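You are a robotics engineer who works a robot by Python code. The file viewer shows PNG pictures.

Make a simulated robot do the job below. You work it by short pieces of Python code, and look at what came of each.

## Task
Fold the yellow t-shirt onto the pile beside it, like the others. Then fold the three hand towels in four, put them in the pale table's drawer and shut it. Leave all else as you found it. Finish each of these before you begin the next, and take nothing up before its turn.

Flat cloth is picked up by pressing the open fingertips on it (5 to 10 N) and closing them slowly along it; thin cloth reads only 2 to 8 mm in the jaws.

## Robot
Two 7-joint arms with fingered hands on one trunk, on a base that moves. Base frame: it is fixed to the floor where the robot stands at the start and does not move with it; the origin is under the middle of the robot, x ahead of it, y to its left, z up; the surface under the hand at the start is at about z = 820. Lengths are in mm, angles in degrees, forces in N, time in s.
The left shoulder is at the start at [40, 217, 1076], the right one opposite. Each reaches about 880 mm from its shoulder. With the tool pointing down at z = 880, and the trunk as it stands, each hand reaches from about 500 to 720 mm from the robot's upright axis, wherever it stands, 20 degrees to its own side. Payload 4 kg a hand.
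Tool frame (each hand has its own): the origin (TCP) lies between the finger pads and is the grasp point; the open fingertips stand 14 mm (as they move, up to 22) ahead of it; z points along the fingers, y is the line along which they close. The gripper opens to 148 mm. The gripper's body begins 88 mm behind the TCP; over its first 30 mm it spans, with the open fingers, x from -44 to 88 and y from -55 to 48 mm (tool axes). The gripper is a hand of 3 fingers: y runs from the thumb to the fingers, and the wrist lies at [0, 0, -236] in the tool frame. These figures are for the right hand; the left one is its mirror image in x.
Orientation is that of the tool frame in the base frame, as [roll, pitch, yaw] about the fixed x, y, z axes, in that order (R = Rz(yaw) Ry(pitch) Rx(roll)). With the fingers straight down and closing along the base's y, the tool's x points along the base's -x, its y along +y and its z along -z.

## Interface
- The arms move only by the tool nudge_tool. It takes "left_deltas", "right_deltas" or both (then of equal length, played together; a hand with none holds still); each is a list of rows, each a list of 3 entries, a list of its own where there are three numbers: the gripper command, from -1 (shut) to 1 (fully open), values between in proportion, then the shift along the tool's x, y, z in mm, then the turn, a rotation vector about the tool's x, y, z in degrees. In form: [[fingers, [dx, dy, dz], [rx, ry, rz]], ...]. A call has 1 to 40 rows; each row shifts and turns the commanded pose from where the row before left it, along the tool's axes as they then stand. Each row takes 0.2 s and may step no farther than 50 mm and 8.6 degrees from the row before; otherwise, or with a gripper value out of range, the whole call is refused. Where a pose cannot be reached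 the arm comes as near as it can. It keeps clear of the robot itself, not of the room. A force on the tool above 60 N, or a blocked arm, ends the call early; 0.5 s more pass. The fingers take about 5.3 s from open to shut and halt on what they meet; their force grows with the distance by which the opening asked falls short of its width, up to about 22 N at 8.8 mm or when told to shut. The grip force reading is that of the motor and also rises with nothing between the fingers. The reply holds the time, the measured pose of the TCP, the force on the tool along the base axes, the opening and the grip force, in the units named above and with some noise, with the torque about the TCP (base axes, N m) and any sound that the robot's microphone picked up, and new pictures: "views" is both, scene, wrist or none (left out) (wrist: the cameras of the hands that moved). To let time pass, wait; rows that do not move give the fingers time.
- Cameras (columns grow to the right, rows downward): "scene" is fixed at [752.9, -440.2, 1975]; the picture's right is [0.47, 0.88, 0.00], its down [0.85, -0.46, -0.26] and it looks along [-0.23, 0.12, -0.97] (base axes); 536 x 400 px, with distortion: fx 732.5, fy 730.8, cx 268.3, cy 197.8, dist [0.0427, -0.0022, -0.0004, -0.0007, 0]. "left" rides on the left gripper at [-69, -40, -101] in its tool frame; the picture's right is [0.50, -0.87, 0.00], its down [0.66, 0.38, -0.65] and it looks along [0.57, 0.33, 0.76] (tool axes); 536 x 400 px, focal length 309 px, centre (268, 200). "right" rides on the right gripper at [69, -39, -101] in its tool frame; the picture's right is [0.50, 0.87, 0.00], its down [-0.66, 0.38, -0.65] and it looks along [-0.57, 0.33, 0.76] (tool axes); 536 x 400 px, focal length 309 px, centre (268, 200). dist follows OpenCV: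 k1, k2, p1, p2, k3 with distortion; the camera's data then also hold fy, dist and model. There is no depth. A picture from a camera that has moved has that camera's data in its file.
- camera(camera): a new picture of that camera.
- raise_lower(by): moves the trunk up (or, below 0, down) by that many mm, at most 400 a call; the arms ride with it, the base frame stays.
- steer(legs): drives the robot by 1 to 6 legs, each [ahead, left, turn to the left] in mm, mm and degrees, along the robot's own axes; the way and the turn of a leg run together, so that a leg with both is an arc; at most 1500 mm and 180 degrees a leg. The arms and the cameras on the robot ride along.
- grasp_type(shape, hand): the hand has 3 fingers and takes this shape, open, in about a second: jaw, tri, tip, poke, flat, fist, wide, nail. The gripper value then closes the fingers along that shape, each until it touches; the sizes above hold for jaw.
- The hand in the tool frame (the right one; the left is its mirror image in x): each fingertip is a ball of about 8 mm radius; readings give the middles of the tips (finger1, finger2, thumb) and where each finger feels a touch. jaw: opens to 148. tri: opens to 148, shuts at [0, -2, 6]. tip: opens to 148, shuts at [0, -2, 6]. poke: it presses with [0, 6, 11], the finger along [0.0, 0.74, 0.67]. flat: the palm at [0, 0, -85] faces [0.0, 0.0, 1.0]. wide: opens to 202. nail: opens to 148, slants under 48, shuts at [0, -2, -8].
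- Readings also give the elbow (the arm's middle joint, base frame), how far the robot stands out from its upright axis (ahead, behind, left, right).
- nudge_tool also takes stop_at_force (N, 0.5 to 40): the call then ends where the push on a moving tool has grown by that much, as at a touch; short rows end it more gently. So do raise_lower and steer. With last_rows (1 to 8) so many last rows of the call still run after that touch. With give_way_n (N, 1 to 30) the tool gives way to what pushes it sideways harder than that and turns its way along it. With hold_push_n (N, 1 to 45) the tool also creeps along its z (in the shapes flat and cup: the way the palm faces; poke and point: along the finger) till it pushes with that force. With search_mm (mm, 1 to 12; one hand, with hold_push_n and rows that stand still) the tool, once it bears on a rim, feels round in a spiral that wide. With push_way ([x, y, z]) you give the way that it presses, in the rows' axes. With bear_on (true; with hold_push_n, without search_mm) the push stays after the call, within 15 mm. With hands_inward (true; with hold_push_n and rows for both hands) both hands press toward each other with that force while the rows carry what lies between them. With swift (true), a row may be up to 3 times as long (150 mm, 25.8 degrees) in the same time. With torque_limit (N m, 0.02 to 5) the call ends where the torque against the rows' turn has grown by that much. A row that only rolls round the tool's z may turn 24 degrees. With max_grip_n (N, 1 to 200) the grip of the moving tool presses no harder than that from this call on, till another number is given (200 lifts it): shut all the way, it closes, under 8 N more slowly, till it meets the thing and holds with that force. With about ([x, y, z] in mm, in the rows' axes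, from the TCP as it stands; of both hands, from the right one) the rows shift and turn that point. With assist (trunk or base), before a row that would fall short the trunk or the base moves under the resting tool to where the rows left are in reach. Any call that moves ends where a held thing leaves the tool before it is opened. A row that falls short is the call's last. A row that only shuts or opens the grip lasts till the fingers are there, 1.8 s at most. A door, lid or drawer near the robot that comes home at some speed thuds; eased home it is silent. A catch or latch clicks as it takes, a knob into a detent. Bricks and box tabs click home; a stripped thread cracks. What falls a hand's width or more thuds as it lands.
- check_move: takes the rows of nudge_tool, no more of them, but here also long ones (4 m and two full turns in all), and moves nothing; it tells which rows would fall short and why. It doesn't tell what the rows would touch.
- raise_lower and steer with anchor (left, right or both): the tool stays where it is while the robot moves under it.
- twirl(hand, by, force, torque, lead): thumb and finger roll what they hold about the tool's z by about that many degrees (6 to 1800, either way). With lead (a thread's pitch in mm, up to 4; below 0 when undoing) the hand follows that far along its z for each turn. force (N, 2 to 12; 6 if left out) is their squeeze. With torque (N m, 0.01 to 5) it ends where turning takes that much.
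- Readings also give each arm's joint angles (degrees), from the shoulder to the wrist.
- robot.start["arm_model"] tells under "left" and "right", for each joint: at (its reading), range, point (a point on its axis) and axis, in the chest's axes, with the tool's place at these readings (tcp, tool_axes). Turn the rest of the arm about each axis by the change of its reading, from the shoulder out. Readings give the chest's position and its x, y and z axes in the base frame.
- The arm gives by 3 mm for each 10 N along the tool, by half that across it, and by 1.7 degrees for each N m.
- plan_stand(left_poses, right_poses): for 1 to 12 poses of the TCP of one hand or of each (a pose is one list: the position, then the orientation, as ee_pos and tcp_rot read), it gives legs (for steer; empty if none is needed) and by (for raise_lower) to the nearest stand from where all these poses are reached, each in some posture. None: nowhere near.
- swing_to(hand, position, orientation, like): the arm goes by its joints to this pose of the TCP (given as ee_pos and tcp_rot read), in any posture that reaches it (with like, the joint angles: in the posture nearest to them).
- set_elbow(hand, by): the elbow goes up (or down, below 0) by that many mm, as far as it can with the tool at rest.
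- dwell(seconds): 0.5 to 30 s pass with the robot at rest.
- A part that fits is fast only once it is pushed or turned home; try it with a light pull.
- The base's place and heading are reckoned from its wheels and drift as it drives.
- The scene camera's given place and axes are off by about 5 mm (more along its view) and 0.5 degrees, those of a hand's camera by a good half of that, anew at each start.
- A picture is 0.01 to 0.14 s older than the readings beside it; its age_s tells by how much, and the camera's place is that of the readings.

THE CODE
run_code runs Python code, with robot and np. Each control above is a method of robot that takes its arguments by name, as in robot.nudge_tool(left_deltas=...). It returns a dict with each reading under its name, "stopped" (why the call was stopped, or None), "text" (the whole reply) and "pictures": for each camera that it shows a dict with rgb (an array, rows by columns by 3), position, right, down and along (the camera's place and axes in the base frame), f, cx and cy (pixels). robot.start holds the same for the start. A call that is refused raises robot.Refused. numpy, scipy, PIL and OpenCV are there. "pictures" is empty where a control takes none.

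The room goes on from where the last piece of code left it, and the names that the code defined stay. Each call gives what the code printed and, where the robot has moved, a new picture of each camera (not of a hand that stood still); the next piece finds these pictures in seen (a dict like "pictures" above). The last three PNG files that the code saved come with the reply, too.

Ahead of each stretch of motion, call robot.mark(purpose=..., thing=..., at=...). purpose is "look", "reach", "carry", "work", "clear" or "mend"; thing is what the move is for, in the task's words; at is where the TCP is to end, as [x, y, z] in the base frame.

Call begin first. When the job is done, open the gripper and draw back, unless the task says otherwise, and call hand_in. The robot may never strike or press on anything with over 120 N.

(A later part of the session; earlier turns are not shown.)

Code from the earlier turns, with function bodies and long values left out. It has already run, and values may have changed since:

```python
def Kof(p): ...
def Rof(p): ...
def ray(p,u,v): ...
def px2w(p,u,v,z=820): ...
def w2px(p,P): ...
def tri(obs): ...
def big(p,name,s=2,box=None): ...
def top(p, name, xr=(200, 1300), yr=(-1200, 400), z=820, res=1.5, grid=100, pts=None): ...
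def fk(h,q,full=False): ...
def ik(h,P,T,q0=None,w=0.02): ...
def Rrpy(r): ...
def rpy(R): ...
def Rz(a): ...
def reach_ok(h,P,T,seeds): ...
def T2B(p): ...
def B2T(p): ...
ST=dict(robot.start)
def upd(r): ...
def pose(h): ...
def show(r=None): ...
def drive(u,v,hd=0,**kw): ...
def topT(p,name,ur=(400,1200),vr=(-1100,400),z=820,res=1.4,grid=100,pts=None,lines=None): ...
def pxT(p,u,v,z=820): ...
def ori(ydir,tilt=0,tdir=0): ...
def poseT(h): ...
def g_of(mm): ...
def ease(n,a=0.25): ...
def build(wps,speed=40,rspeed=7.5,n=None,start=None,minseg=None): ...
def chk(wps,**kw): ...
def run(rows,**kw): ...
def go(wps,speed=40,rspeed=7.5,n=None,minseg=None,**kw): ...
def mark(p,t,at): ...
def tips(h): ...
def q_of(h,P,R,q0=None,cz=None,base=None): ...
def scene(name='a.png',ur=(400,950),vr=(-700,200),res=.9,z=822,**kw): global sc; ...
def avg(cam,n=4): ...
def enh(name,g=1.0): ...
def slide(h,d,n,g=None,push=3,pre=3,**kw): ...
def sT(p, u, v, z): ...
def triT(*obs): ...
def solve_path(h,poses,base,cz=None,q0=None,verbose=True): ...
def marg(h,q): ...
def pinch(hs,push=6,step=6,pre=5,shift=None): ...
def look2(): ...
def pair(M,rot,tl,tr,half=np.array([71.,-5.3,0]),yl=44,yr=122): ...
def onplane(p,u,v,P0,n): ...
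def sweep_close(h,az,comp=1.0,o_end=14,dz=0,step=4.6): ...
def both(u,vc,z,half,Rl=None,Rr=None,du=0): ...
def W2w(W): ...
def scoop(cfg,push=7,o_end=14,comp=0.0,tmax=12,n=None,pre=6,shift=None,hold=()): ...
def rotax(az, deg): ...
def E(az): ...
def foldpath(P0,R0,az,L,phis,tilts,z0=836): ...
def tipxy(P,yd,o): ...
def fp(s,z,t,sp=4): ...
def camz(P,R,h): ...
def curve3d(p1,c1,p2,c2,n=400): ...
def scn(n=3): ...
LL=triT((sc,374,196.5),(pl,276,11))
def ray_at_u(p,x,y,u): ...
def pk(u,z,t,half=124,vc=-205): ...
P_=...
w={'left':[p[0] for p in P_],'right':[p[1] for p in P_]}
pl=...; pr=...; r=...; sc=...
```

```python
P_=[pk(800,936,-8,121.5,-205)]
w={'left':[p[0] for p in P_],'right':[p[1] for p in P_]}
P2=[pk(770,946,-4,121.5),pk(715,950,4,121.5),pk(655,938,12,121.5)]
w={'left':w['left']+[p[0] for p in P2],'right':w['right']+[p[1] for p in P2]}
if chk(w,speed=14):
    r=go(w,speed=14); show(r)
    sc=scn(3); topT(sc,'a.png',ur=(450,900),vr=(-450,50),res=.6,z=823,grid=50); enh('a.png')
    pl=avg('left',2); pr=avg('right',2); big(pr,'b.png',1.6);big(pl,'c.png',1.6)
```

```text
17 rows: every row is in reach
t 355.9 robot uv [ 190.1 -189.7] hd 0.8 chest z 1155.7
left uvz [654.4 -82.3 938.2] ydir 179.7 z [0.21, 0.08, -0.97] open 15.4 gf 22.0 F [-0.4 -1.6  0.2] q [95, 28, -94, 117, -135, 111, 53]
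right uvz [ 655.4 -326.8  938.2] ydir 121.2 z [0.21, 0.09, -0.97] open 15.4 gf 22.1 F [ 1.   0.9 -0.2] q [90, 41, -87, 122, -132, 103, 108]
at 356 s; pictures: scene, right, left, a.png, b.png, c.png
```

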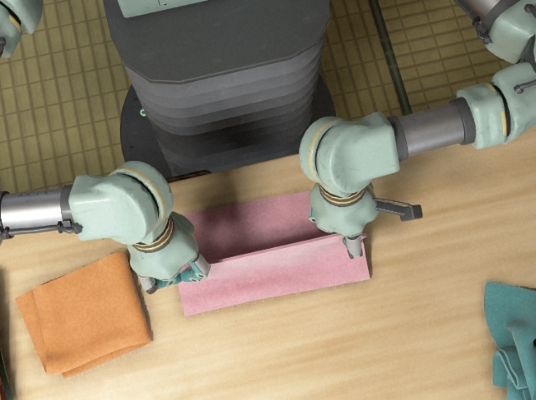

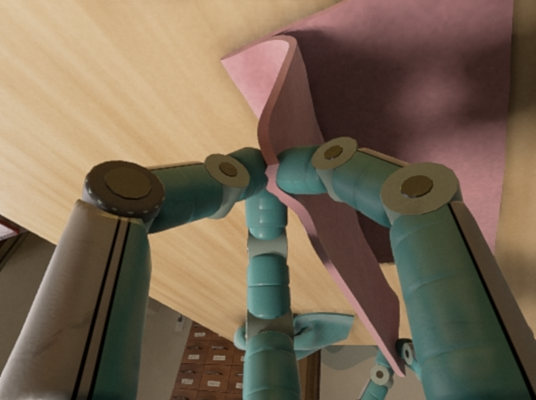

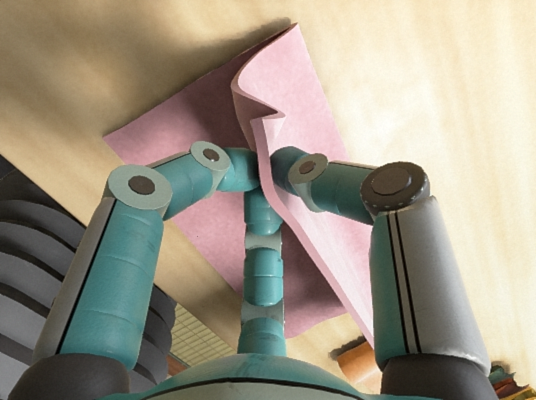

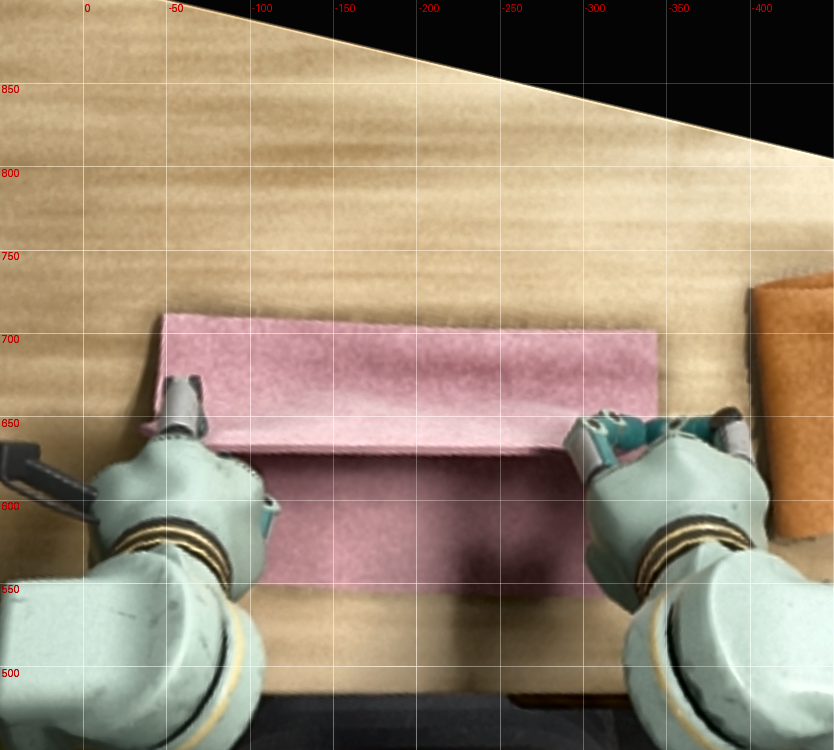

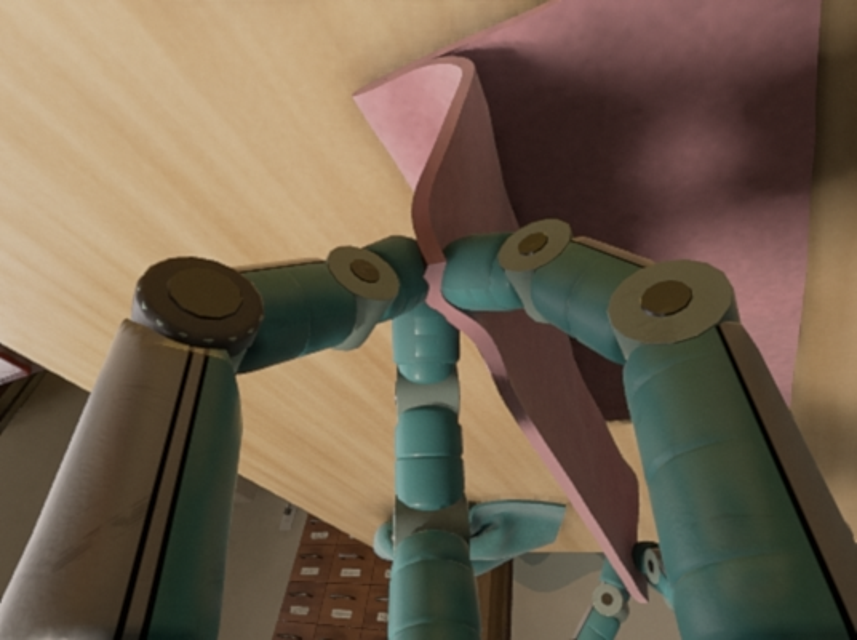

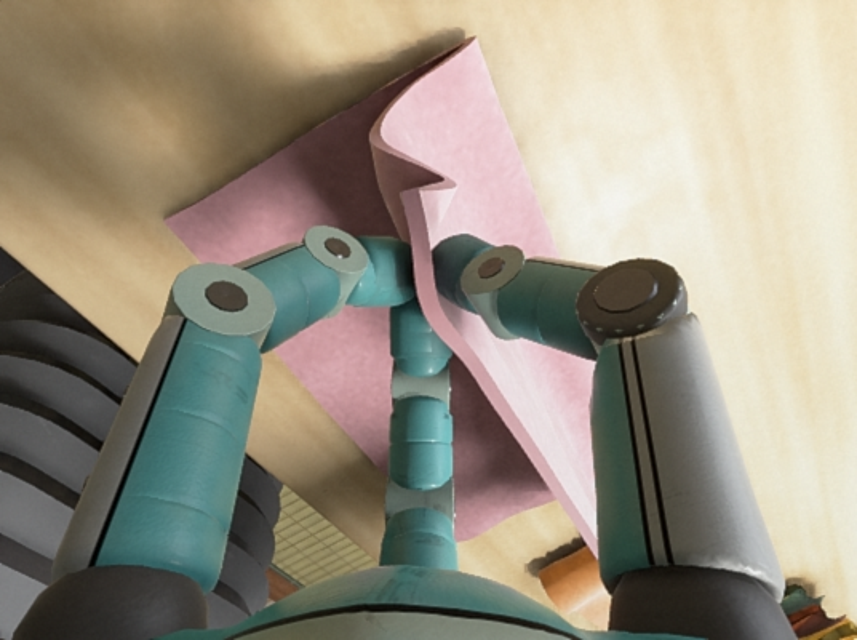

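```python
def ray_at_v(p,x,y,v):
    A=pxT(p,x,y,800);B=pxT(p,x,y,900); t=(v-A[1])/(B[1]-A[1]); return A+t*(B-A)
def plen(L): L=np.array(L); return np.linalg.norm(np.diff(L,axis=0),axis=1).sum()
print('left low corner',pxT(pl,104,135,823),'left fold',pxT(pl,296,23,827),'right fold',pxT(pr,221,60,827))
print('right near edge',[np.round(pxT(pr,x/1.6,y/1.6,823)) for x,y in [(820,10),(810,200),(795,390)]], 'right side',[np.round(pxT(pr,x/1.6,y/1.6,823)) for x,y in [(548,2),(470,40)]])
EL=[(474,38),(430,68),(395,100),(376,130),(385,150),(420,167),(452,183),(425,188),(403,193)]
ER=[(355,96),(400,74),(445,60),(468,66),(462,95),(440,140),(420,195),(425,240),(433,270)]
for v in (-45,-52,-58):
    L=[ray_at_v(pl,x/1.6,y/1.6,v) for x,y in EL]; print(v,np.round(L)[:,[0,2]].tolist(),plen(L))
for v in (-343,-338):
    L=[ray_at_v(pr,x/1.6,y/1.6,v) for x,y in ER]; print(v,np.round(L)[:,[0,2]].tolist(),plen(L))
print(pl['position'],B2T(pl['position']),B2T(pr['position']))
```

```text
left low corner [559.6 -41.8 823. ] left fold [712.  -51.2 827. ] right fold [ 699.4 -345.5  827. ]
right near edge [array([ 539., -299.,  823.]), array([ 541., -216.,  823.]), array([548., -53., 823.])] right side [array([ 617., -342.,  823.]), array([ 647., -342.,  823.])]
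-45 [[703.0, 879.0], [687.0, 880.0], [672.0, 894.0], [664.0, 918.0], [665.0, 944.0], [670.0, 970.0], [673.0, 985.0], [669.0, 981.0], [666.0, 977.0]] 140.04522116891184
-52 [[712.0, 824.0], [691.0, 825.0], [672.0, 844.0], [662.0, 876.0], [663.0, 910.0], [669.0, 944.0], [673.0, 964.0], [668.0, 958.0], [664.0, 953.0]] 184.75521429555488
-58 [[721.0, 777.0], [696.0, 778.0], [673.0, 801.0], [660.0, 840.0], [661.0, 881.0], [669.0, 922.0], [674.0, 946.0], [668.0, 939.0], [663.0, 933.0]] 223.07806554696293
-343 [[703.0, 820.0], [679.0, 822.0], [657.0, 832.0], [645.0, 848.0], [646.0, 868.0], [650.0, 891.0], [653.0, 916.0], [648.0, 936.0], [644.0, 947.0]] 168.89057163582706
-338 [[711.0, 804.0], [685.0, 806.0], [661.0, 816.0], [649.0, 834.0], [649.0, 856.0], [655.0, 880.0], [657.0, 907.0], [652.0, 929.0], [648.0, 941.0]] 182.32070726006285
[ 643.6 -192.7 1050.8] [ 671.4  -23.1 1050.8] [ 597.5 -405.9 1022.5]
at 356 s; pictures: none, as the robot has not moved
```

```python
def pk2(u,z,t,du=4,half=121,vc=-203.5):
    return ((u+du,vc+half,z),rotax(0,t)@ori(180,5,90),None),((u-du,vc-half,z),rotax(0,t)@ori(121,5,90),None)
P2=[pk2(612,908,17,2),pk2(587,876,21),pk2(575,853,23)]
w={'left':[p[0] for p in P2],'right':[p[1] for p in P2]}
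if chk(w,speed=12):
    mark('work','pink hand towel',(571,-325,853))
    r=go(w,speed=12); show(r)
    sc=scn(3); topT(sc,'a.png',ur=(450,900),vr=(-450,50),res=.6,z=823,grid=50); enh('a.png')
    pl=avg('left',2); pr=avg('right',2); big(pr,'b.png',1.6);big(pl,'c.png',1.6)
```

```text
13 rows: right hand would fall short: row 13 (row 13: joint 4, 5 at its end (1 is at the shoulder); short by 5.0 mm and 1.0 degrees; the last pose is in reach with the trunk moved by 50.0 mm; with assist the robot looks for a place from which the rows are in reach)
at 356 s; pictures: scene
```

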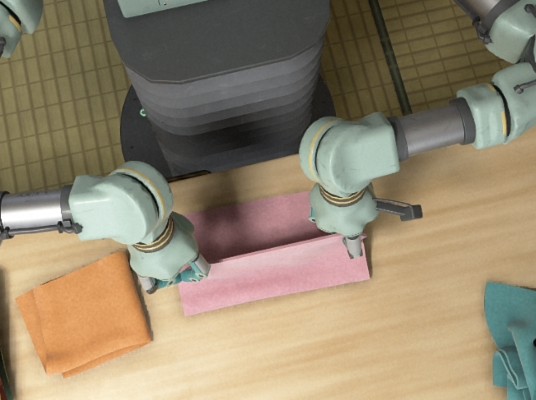

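```python
P2=[pk2(612,908,15,2),pk2(588,877,17),pk2(577,855,18)]
w={'left':[p[0] for p in P2],'right':[p[1] for p in P2]}
if chk(w,speed=12):
    mark('work','pink hand towel',(573,-325,855))
    r=go(w,speed=12); show(r)
    sc=scn(3); topT(sc,'a.png',ur=(450,900),vr=(-450,50),res=.6,z=823,grid=50); enh('a.png')
    pl=avg('left',2); pr=avg('right',2); big(pr,'b.png',1.6);big(pl,'c.png',1.6)
```

```text
12 rows: every row is in reach
t 359.4 robot uv [ 190.1 -189.7] hd 0.8 chest z 1155.7
left uvz [581.1 -82.3 855. ] ydir -179.8 z [0.31, 0.09, -0.95] open 15.4 gf 22.1 F [-1.  -1.3 -0.5] q [86, 26, -104, 135, -156, 113, 74]
right uvz [ 573.3 -325.3  854.8] ydir 121.0 z [0.31, 0.09, -0.95] open 15.4 gf 22.2 F [ 0.7  0.2 -0.1] q [79, 42, -96, 142, -158, 105, 127]
at 359 s; pictures: scene, right, left, a.png, b.png, c.png
```

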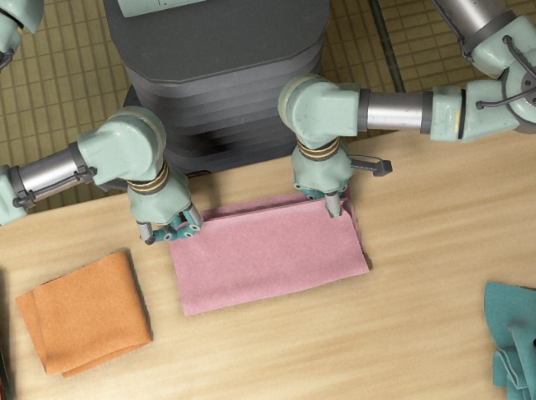

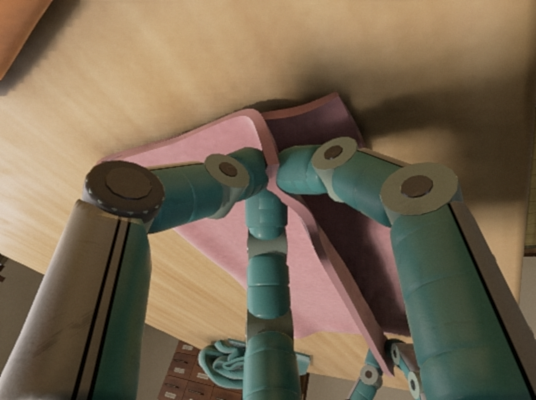

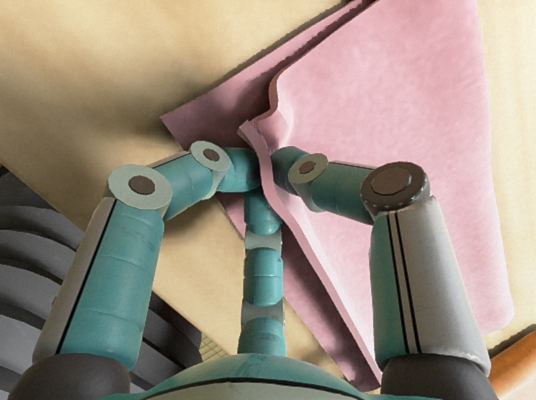

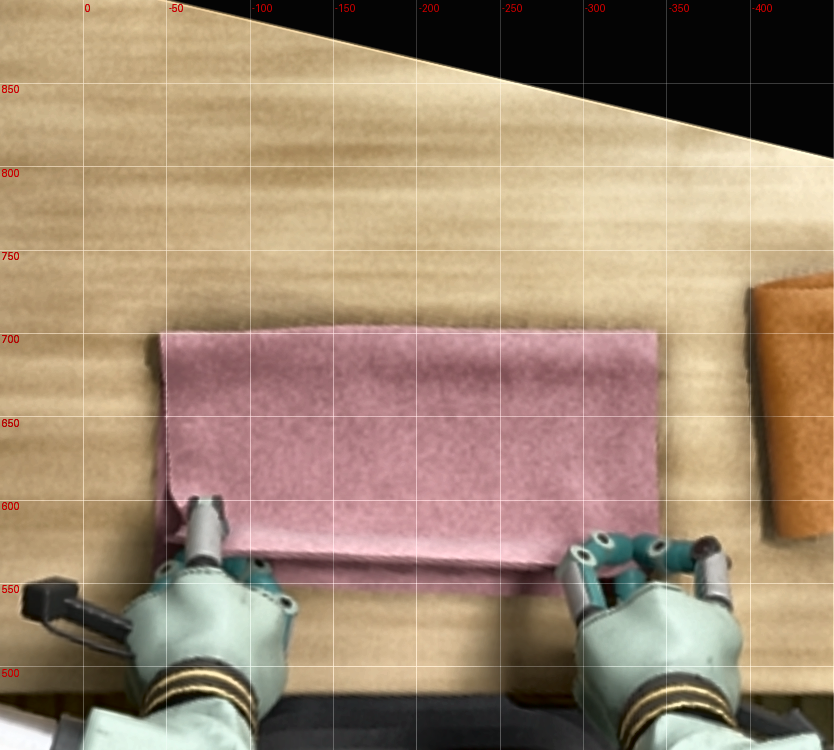

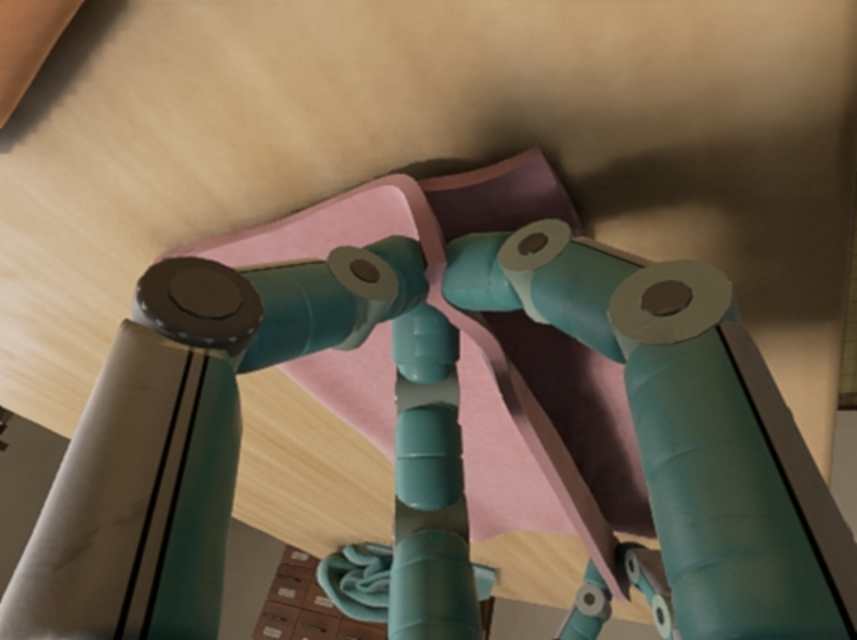

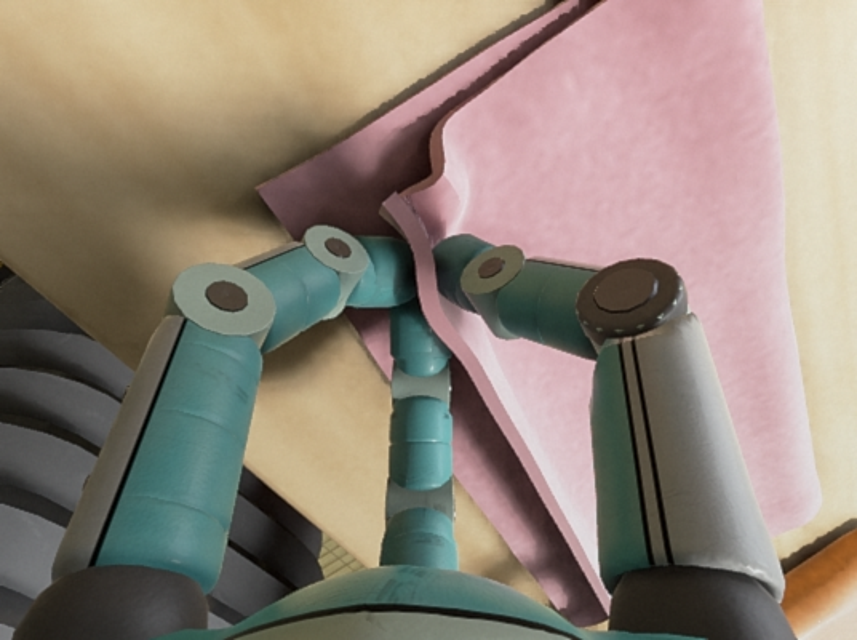

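```python
def pk3(u,z,t,g):
    a,b=pk2(u,z,t); return (a[0],a[1],g_of(g)),(b[0],b[1],g_of(g))
P2=[pk3(566,857,13,36)]
w={'left':[p[0] for p in P2],'right':[p[1] for p in P2]}
mark('clear','pink hand towel',(555,-325,890))
if chk(w,n=6):
    r=go(w,n=6)
    w={'left':[((558,-80,880),ori(180,10,0),g_of(44)),((620,-50,915),ori(182,8,-60),g_of(58)),((692,-50,885),ori(182,8,-118),g_of(58))],
       'right':[((550,-325,880),ori(121,10,0),g_of(44)),((548,-230,912),ori(125,8,-20),g_of(58)),((560,-75,885),ori(130,8,-50),g_of(58))]}
    if chk(w,speed=28):
        mark('reach','pink hand towel',(690,-62,838))
        r=go(w,speed=28); show(r)
    sc=scn(3); topT(sc,'a.png',ur=(450,800),vr=(-420,50),res=.5,z=826,grid=50); enh('a.png')
    pl=avg('left',2); pr=avg('right',2)
    topT(pl,'b.png',ur=(500,760),vr=(-220,20),res=.35,z=826,grid=20)
    topT(pr,'c.png',ur=(500,760),vr=(-220,20),res=.35,z=826,grid=20)
```

```text
6 rows: every row is in reach
13 rows: every row is in reach
t 365.1 robot uv [ 190.1 -189.7] hd 0.8 chest z 1155.7
left uvz [692.7 -51.  884.7] ydir -178.3 z [-0.06, -0.12, -0.99] open 57.7 gf 0.0 F [-0.5  0.3  0.1] q [86, 34, -90, 97, -119, 101, 33]
right uvz [560.  -75.9 884.4] ydir 130.1 z [0.09, -0.11, -0.99] open 58.7 gf 0.1 F [ 0.9 -0.1  0.1] q [87, -7, -94, 100, -136, 117, 119]
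at 365 s; pictures: scene, right, left, a.png, b.png, c.png
```

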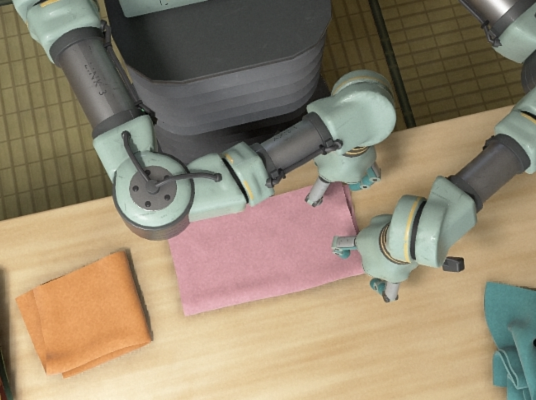

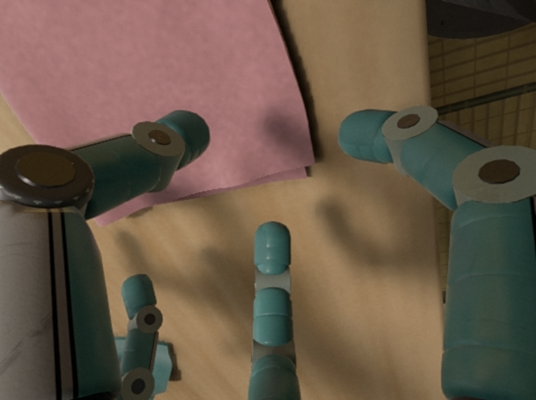

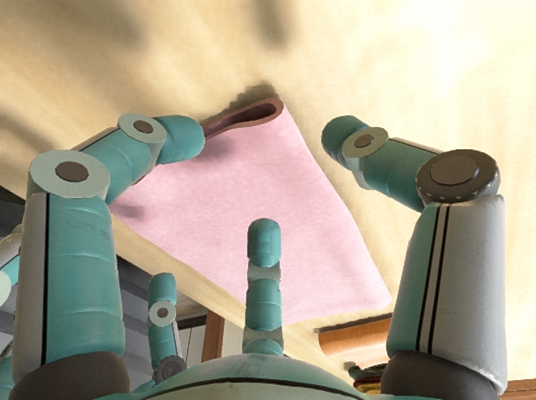

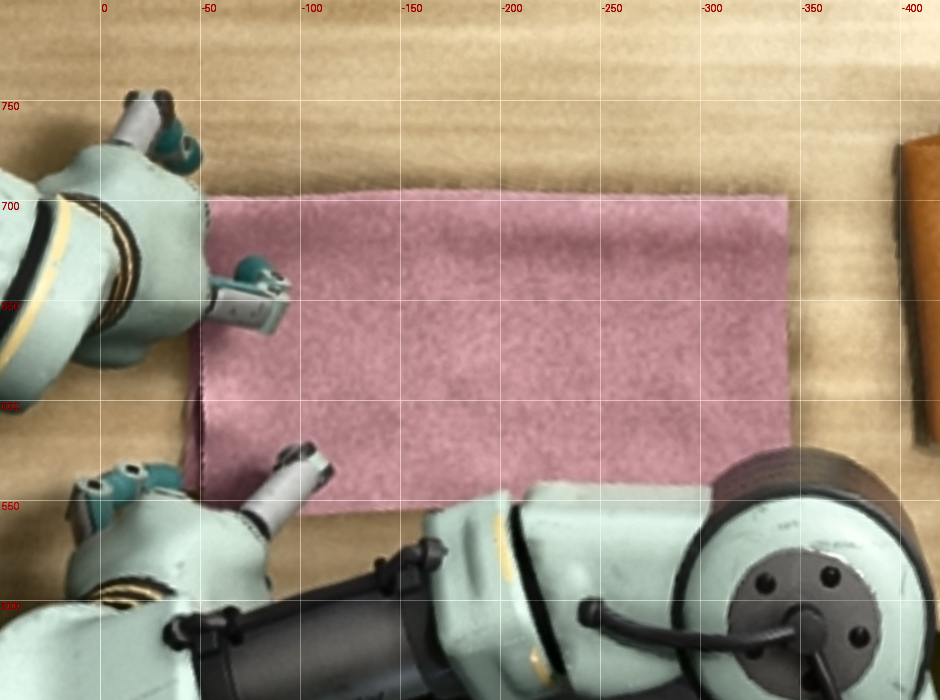

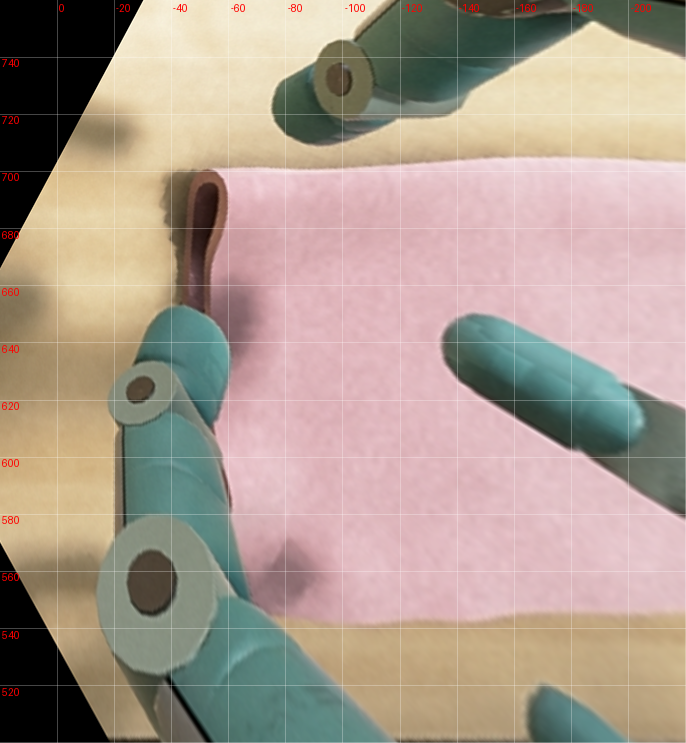

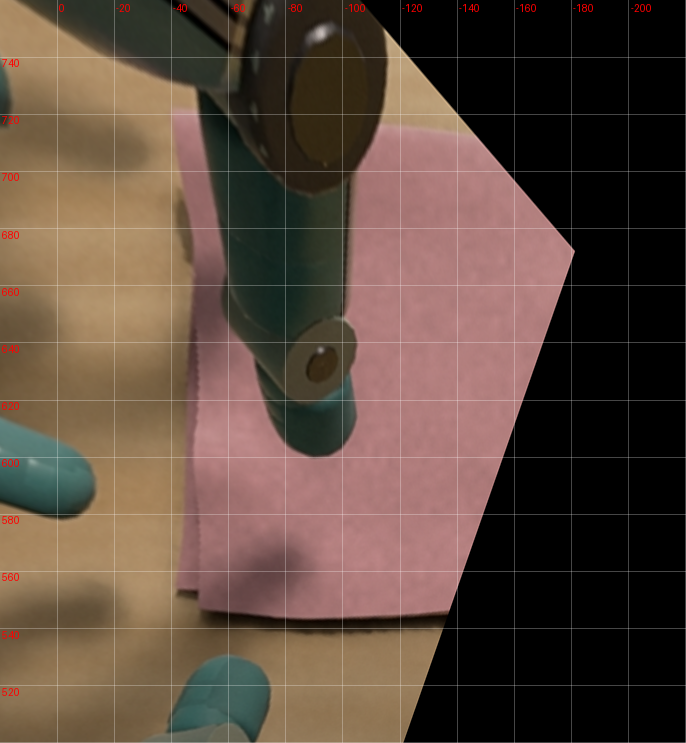

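```python
w={'left':[((690,-63,868),ori(183,7,-117),g_of(62)),((689,-65,845),ori(183,7,-117),g_of(62))],'right':[((564,-65,868),ori(127,7,-53),g_of(62)),((565,-64,845),ori(127,7,-53),g_of(62))]}
r=go(w,speed=10)
r=scoop({'left':(183,7,-117),'right':(127,7,-53)},push=6,comp=0.7,tmax=15,pre=5,shift={'left':(0,0,-4),'right':(0,0,-4)}); show(r)
look2()
```

```text
t 371.3 robot uv [ 190.  -189.7] hd 0.8 chest z 1155.7
left uvz [680.9 -81.1 834.4] ydir -177.7 z [-0.11, -0.23, -0.97] open 22.3 gf 21.8 F [0.8 1.8 5.4] q [77, 32, -87, 94, -117, 94, 35]
right uvz [575.3 -77.9 833.4] ydir 127.1 z [0.16, -0.21, -0.96] open 20.9 gf 21.8 F [-0.8  1.8  6. ] q [84, -11, -102, 94, -141, 116, 121]
at 371 s; pictures: scene, right, left, b.png, c.png
```

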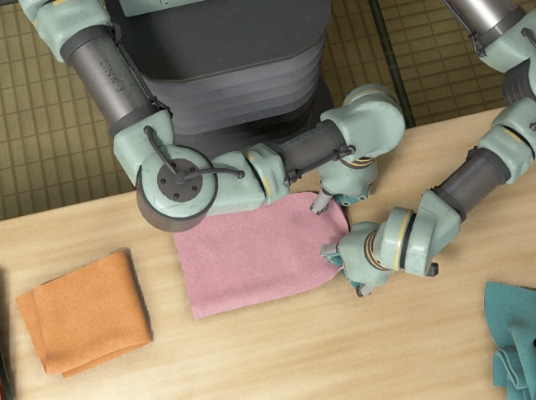

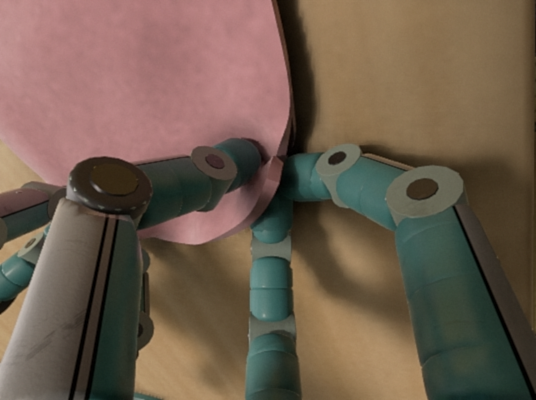

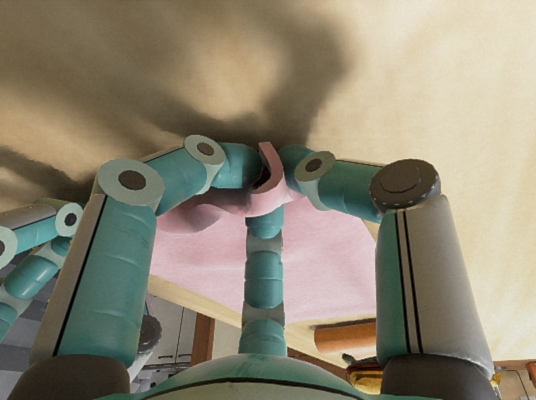

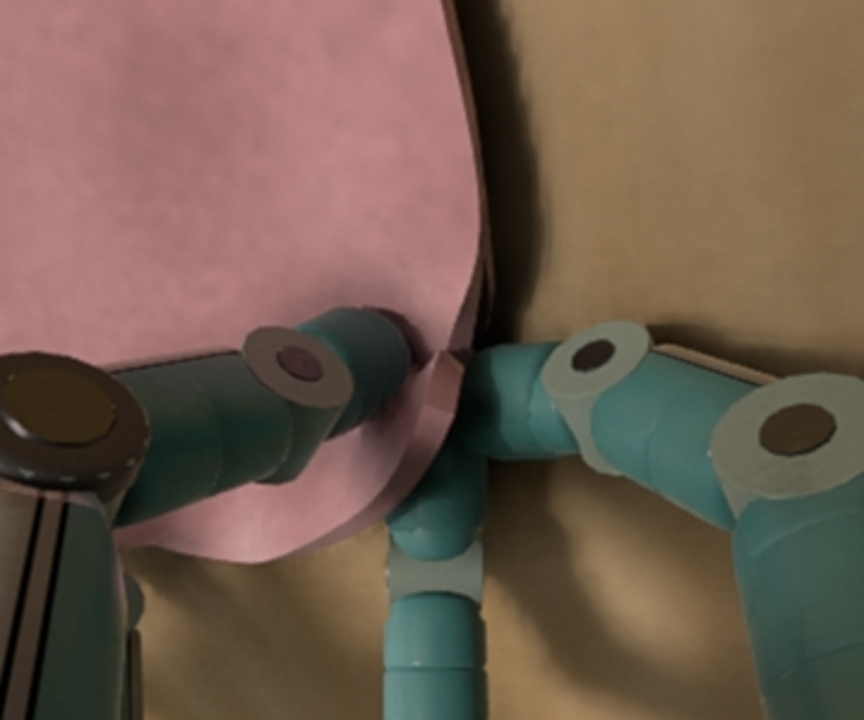

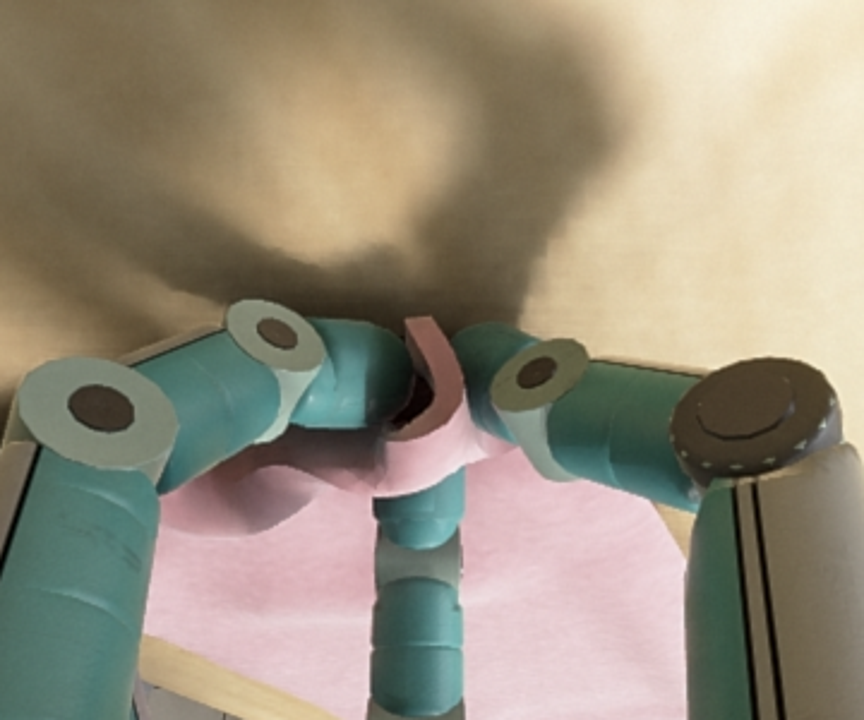

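```python
P0l,R0l=poseT('left'); P0r,R0r=poseT('right')
ax_=E(-90); nr=E(0)
def fp(s,z,t,sp=4):
    return ((np.r_[(P0l+ax_*s+nr*sp)[:2],z],rotax(90,t)@R0l,None),(np.r_[(P0r+ax_*s-nr*sp)[:2],z],rotax(90,t)@R0r,None))
pts_=[fp(3,858,0,1),fp(18,895,4,3),fp(55,935,16,4)]
w={'left':[p[0] for p in pts_],'right':[p[1] for p in pts_]}
if chk(w,speed=16):
    mark('work','pink hand towel',(688,-290,880))
    r=go(w,speed=16); show(r)
    sc=scn(2); topT(sc,'a.png',ur=(450,800),vr=(-420,50),res=.5,z=826,grid=50); enh('a.png')
    pl=avg('left',2); pr=avg('right',2); big(pr,'b.png',1.6);big(pl,'c.png',1.6)
```

```text
9 rows: every row is in reach
t 374.3 robot uv [ 190.1 -189.7] hd 0.8 chest z 1155.6
left uvz [ 684.2 -137.6  932.4] ydir -175.8 z [-0.11, 0.05, -0.99] open 15.4 gf 10.1 F [-0.4  0.6  0. ] q [94, 16, -94, 88, -118, 112, 39]
right uvz [ 571.6 -134.3  933.5] ydir 125.6 z [0.16, 0.06, -0.99] open 17.5 gf 22.6 F [ 1.  -0.3 -0.5] q [89, 8, -86, 118, -138, 115, 127]
at 374 s; pictures: scene, right, left, a.png, b.png, c.png
```

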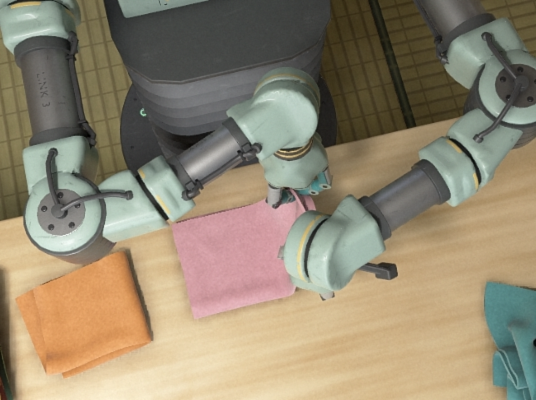

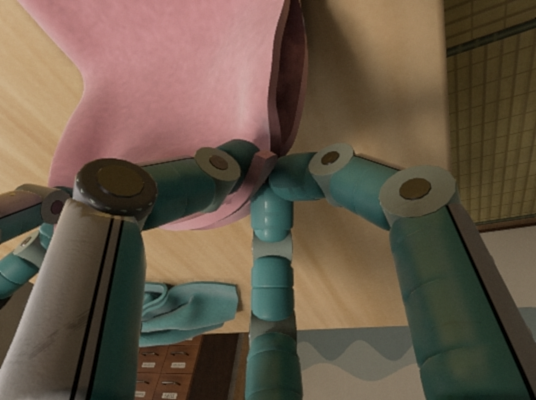

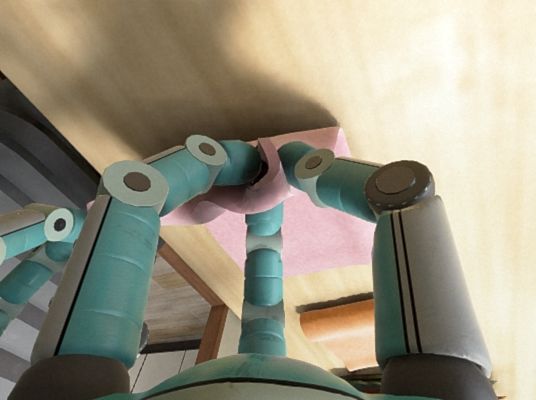

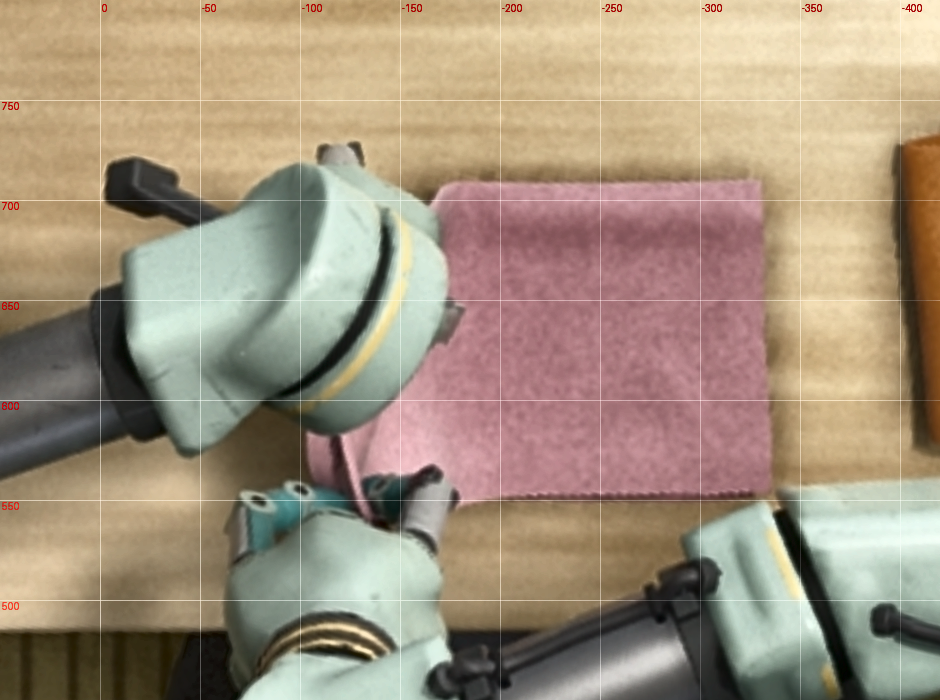

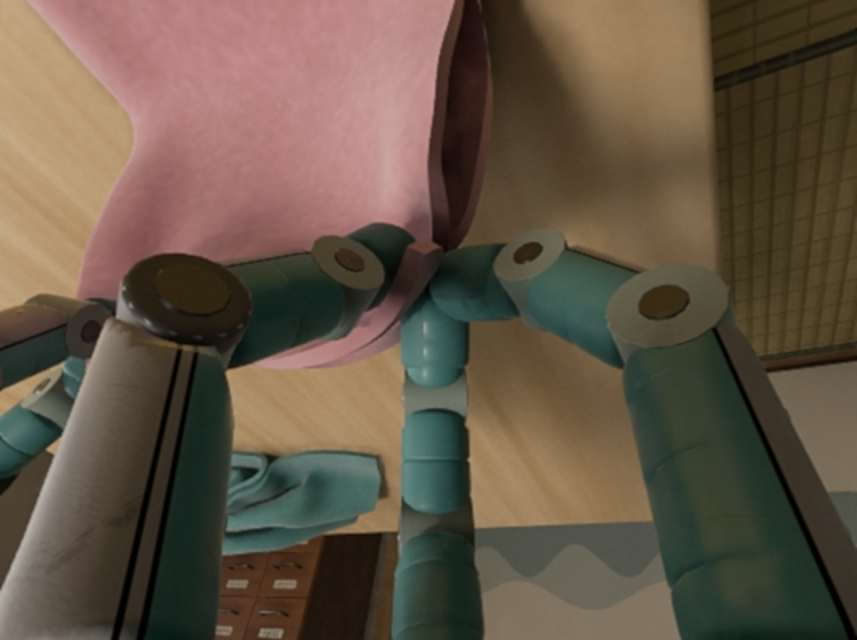

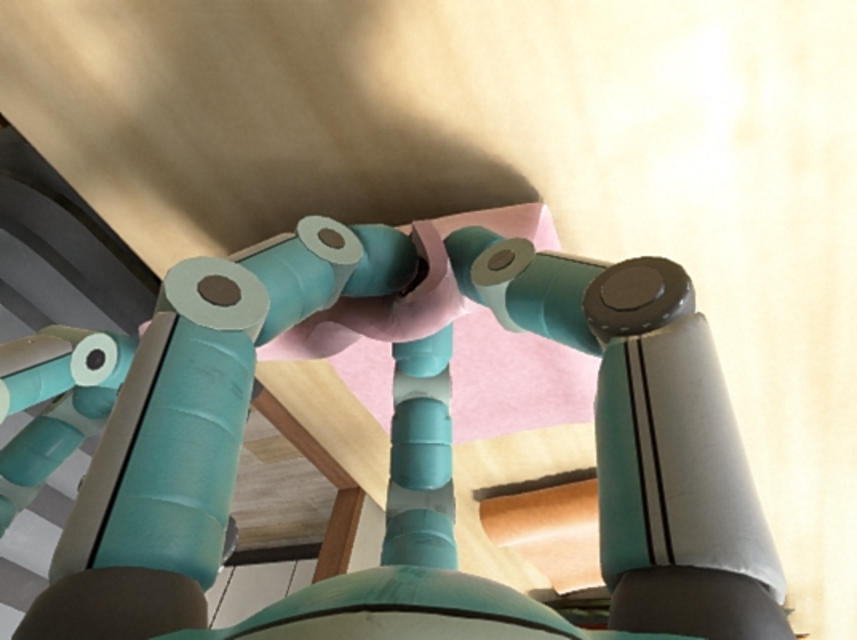

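```python
r=upd(robot.steer(legs=[[3,-100,0]])); show(r)
pl=avg('left',2); pr=avg('right',2)
big(pr,'b.png',1.6);big(pl,'c.png',1.6)
sc=scn(2); topT(sc,'a.png',ur=(450,800),vr=(-420,50),res=.5,z=826,grid=50); enh('a.png')
```

```text
t 376.3 robot uv [ 194.2 -286.1] hd 0.4 chest z 1155.6
left uvz [ 687.1 -234.6  931.8] ydir -175.9 z [-0.12, 0.05, -0.99] open 15.4 gf 10.1 F [-0.2  0.3  0.2] q [94, 16, -94, 88, -118, 112, 38]
right uvz [ 574.9 -230.8  933.7] ydir 125.5 z [0.16, 0.07, -0.98] open 17.5 gf 22.2 F [ 0.1 -0.2 -0.2] q [88, 8, -86, 118, -138, 115, 127]
at 376 s; pictures: scene, right, left, b.png, c.png, a.png
```

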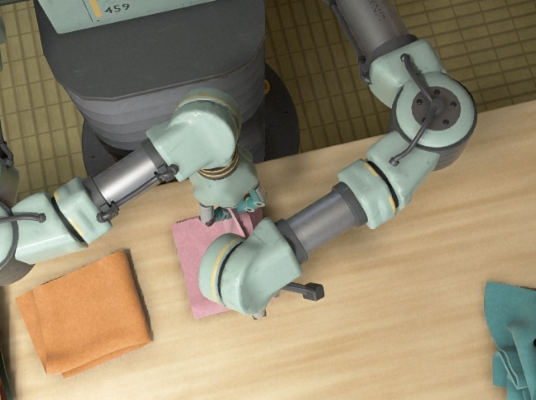

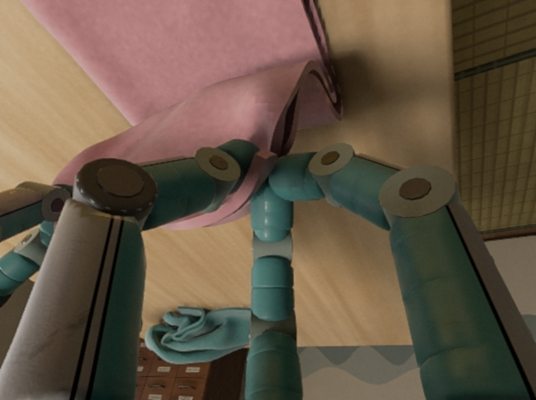

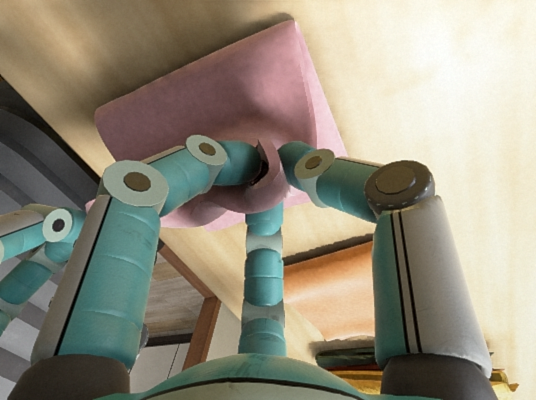

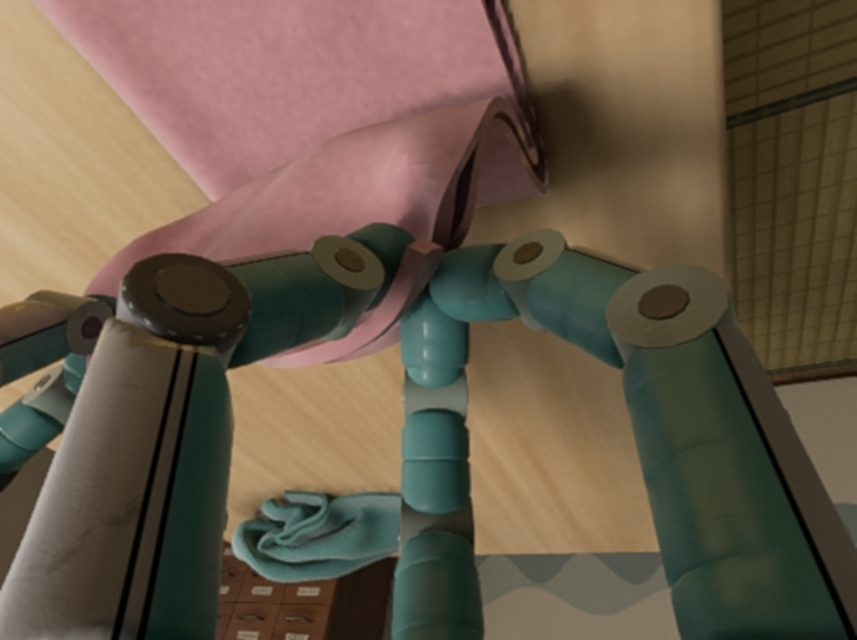

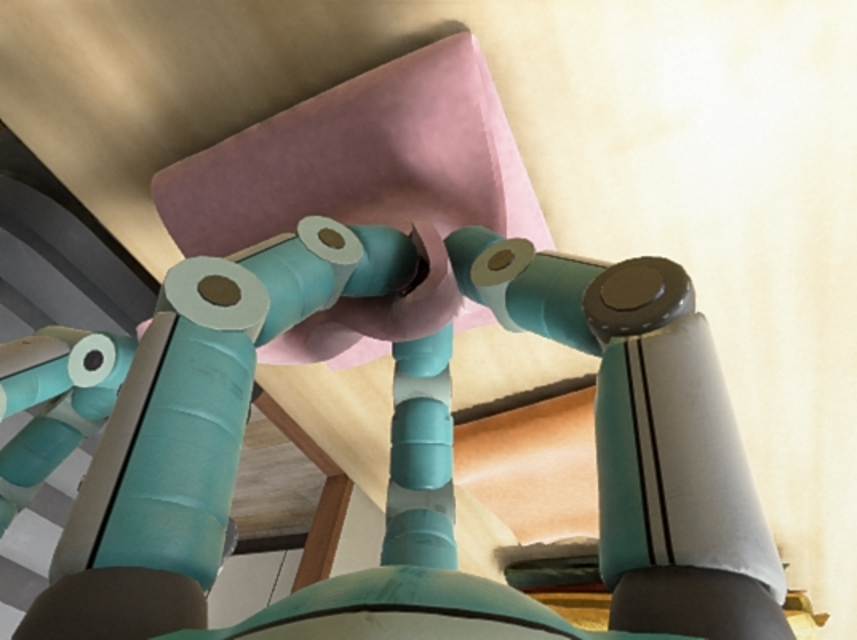

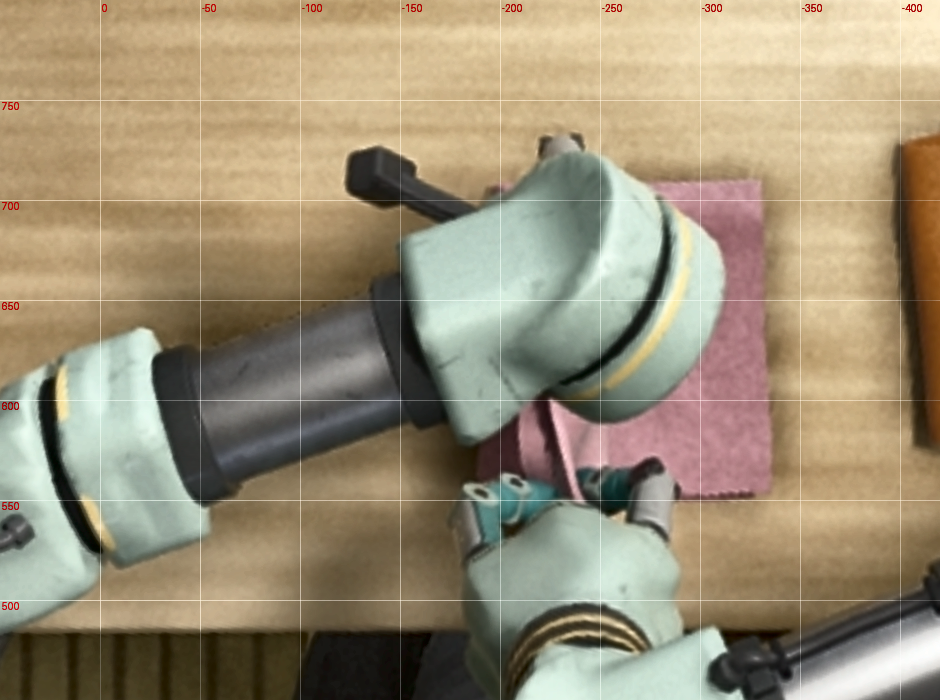

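```python
fl=[((688,-262,918),rotax(90,36)@R0l),((691,-288,893),rotax(90,54)@R0l),((693,-303,874),rotax(90,64)@R0l),((693,-318,878),rotax(90,60)@R0l)]
fr=[((574,-258,918),rotax(90,36)@R0r),((574,-283,893),rotax(90,54)@R0r),((574,-297,874),rotax(90,64)@R0r),((574,-312,878),rotax(90,60)@R0r)]
for b in [(194,-345,0),(194,-375,0),(190,-335,-10)]:
    print(b); solve_path('left',[(np.array(p),R) for p,R in fl],b); solve_path('right',[(np.array(p),R) for p,R in fr],b)
print([camz(p,R,'right') for p,R in fr])
```

```text
(194, -345, 0)
left [ 688 -262  918] [  96    8 -105   81 -127  126   32] err 0.0 0.0 elbow [ 598.7 -104.1 1189.6]
left [ 691 -288  893] [  95  -10 -119   62 -131  136   23] err 0.0 0.0 elbow [ 589.9 -213.7 1172. ]
left [ 693 -303  874] [  89  -21 -129   45 -136  144   10] err 0.0 0.0 elbow [ 566.8 -278.7 1134.3]
left [ 693 -318  878] [  90  -21 -126   46 -133  141   13] err 0.0 0.0 elbow [ 567.6 -278.  1142.1]
right [ 574 -258  918] [  76   14  -80  123 -144   99  132] err 0.0 0.0 elbow [ 586.5 -621.1 1076.6]
right [ 574 -283  893] [  61   29  -75  130 -145   77  132] err 0.0 0.0 elbow [ 530.3 -709.7 1001.9]
right [ 574 -297  874] [  51   36  -72  129 -141   60  129] err 0.0 0.0 elbow [ 484.3 -749.8  968.8]
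right [ 574 -312  878] [  55   37  -74  130 -141   64  129] err 0.0 0.0 elbow [ 493.5 -756.6  989.3]
(194, -375, 0)
left [ 688 -262  918] [  97   12 -105   85 -127  126   31] err 0.0 0.0 elbow [ 595.7 -105.9 1191.2]
left [ 691 -288  893] [  94   -4 -116   69 -137  139   23] err 0.0 0.0 elbow [ 596.9 -208.5 1168.9]
left [ 693 -303  874] [  89  -14 -123   54 -145  148   11] err 0.0 0.0 elbow [ 582.4 -269.1 1136.5]
left [ 693 -318  878] [  90  -14 -120   55 -141  144   14] err 0.0 0.0 elbow [ 583.  -268.3 1143.5]
right [ 574 -258  918] [  77   10  -82  119 -144   98  133] err 0.0 0.0 elbow [ 591.3 -620.9 1080.1]
right [ 574 -283  893] [  62   24  -77  127 -148   78  134] err 0.0 0.0 elbow [ 543.3 -709.4 1000.7]
right [ 574 -297  874] [  53   31  -75  127 -145   61  132] err 0.0 0.0 elbow [ 501.2 -751.9  965.7]
right [ 574 -312  878] [  56   32  -76  129 -145   65  133] err 0.0 0.0 elbow [ 510.3 -758.   984.8]
(190, -335, -10)
left [ 688 -262  918] [  97   20 -105   90 -125  126   39] err 0.0 0.0 elbow [ 630.9  -91.9 1191.7]
left [ 691 -288  893] [  94    3 -116   73 -133  139   29] err 0.0 0.0 elbow [ 627.2 -196.2 1171.7]
left [ 693 -303  874] [  90   -7 -123   59 -140  148   18] err 0.0 0.0 elbow [ 610.1 -256.4 1141.8]
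left [ 693 -318  878] [  91   -7 -120   59 -137  145   21] err 0.0 0.0 elbow [ 610.7 -255.5 1148.3]
right [ 574 -258  918] [  75    6  -80  116 -142   98  123] err 0.0 0.0 elbow [ 541.4 -624.4 1070.4]
right [ 574 -283  893] [  60   19  -73  122 -140   79  119] err 0.0 0.0 elbow [ 481.7 -700.   986.6]
right [ 574 -297  874] [  52   26  -72  121 -133   63  116] err 0.0 0.0 elbow [ 439.9 -734.8  957. ]
right [ 574 -312  878] [  56   27  -74  122 -133   66  117] err 0.0 0.0 elbow [ 448.9 -743.4  977.3]
[array([ 525.4, -362.1,  975.4]), array([ 525.4, -399.7,  915.4]), array([ 525.4, -415.8,  875.8]), array([ 525.4, -430.4,  888.1])]
at 376 s; pictures: none, as the robot has not moved
```

```python
r=upd(robot.steer(legs=[[0,-75,0]],anchor='both')); show(r); print(B2T(ST['right_elbow']))
w={'left':[(p,R,None) for p,R in fl[:2]],'right':[(p,R,None) for p,R in fr[:2]]}
if chk(w,speed=14,rspeed=5):
    r=go(w,speed=14,rspeed=5); show(r); print(B2T(ST['right_elbow']))
    pl=avg('left',2); pr=avg('right',2)
    big(pr,'b.png',1.6);big(pl,'c.png',1.6)
    sc=scn(2); topT(sc,'a.png',ur=(450,800),vr=(-420,50),res=.5,z=826,grid=50); enh('a.png')
```

```text
t 378.7 robot uv [ 194.1 -363. ] hd 0.4 chest z 1155.6
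left uvz [ 687.1 -235.2  931.5] ydir -176.1 z [-0.11, 0.04, -0.99] open 15.4 gf 9.8 F [-0.3 -0.3  0.4] q [95, 27, -96, 94, -117, 112, 34]
right uvz [ 575.3 -231.5  933.5] ydir 125.4 z [0.16, 0.07, -0.98] open 17.5 gf 21.7 F [ 0.2 -0.4 -0.4] q [89, -4, -87, 106, -138, 114, 126]
[ 598.6 -520.1 1151. ]
10 rows: every row is in reach
t 382.2 robot uv [ 194.1 -363. ] hd 0.4 chest z 1155.7
left uvz [ 691.  -287.8  892.7] ydir -172.6 z [-0.11, 0.65, -0.75] open 15.2 gf 10.0 F [-0.7 -0.1  0.8] q [98, -8, -122, 68, -123, 130, 29]
right uvz [ 573.8 -283.8  893. ] ydir 131.1 z [0.16, 0.66, -0.73] open 17.2 gf 22.1 F [-0.4 -1.7 -2.2] q [58, 25, -72, 130, -150, 82, 131]
[ 534.3 -704.5  985. ]
at 382 s; pictures: scene, right, left, b.png, c.png, a.png
```

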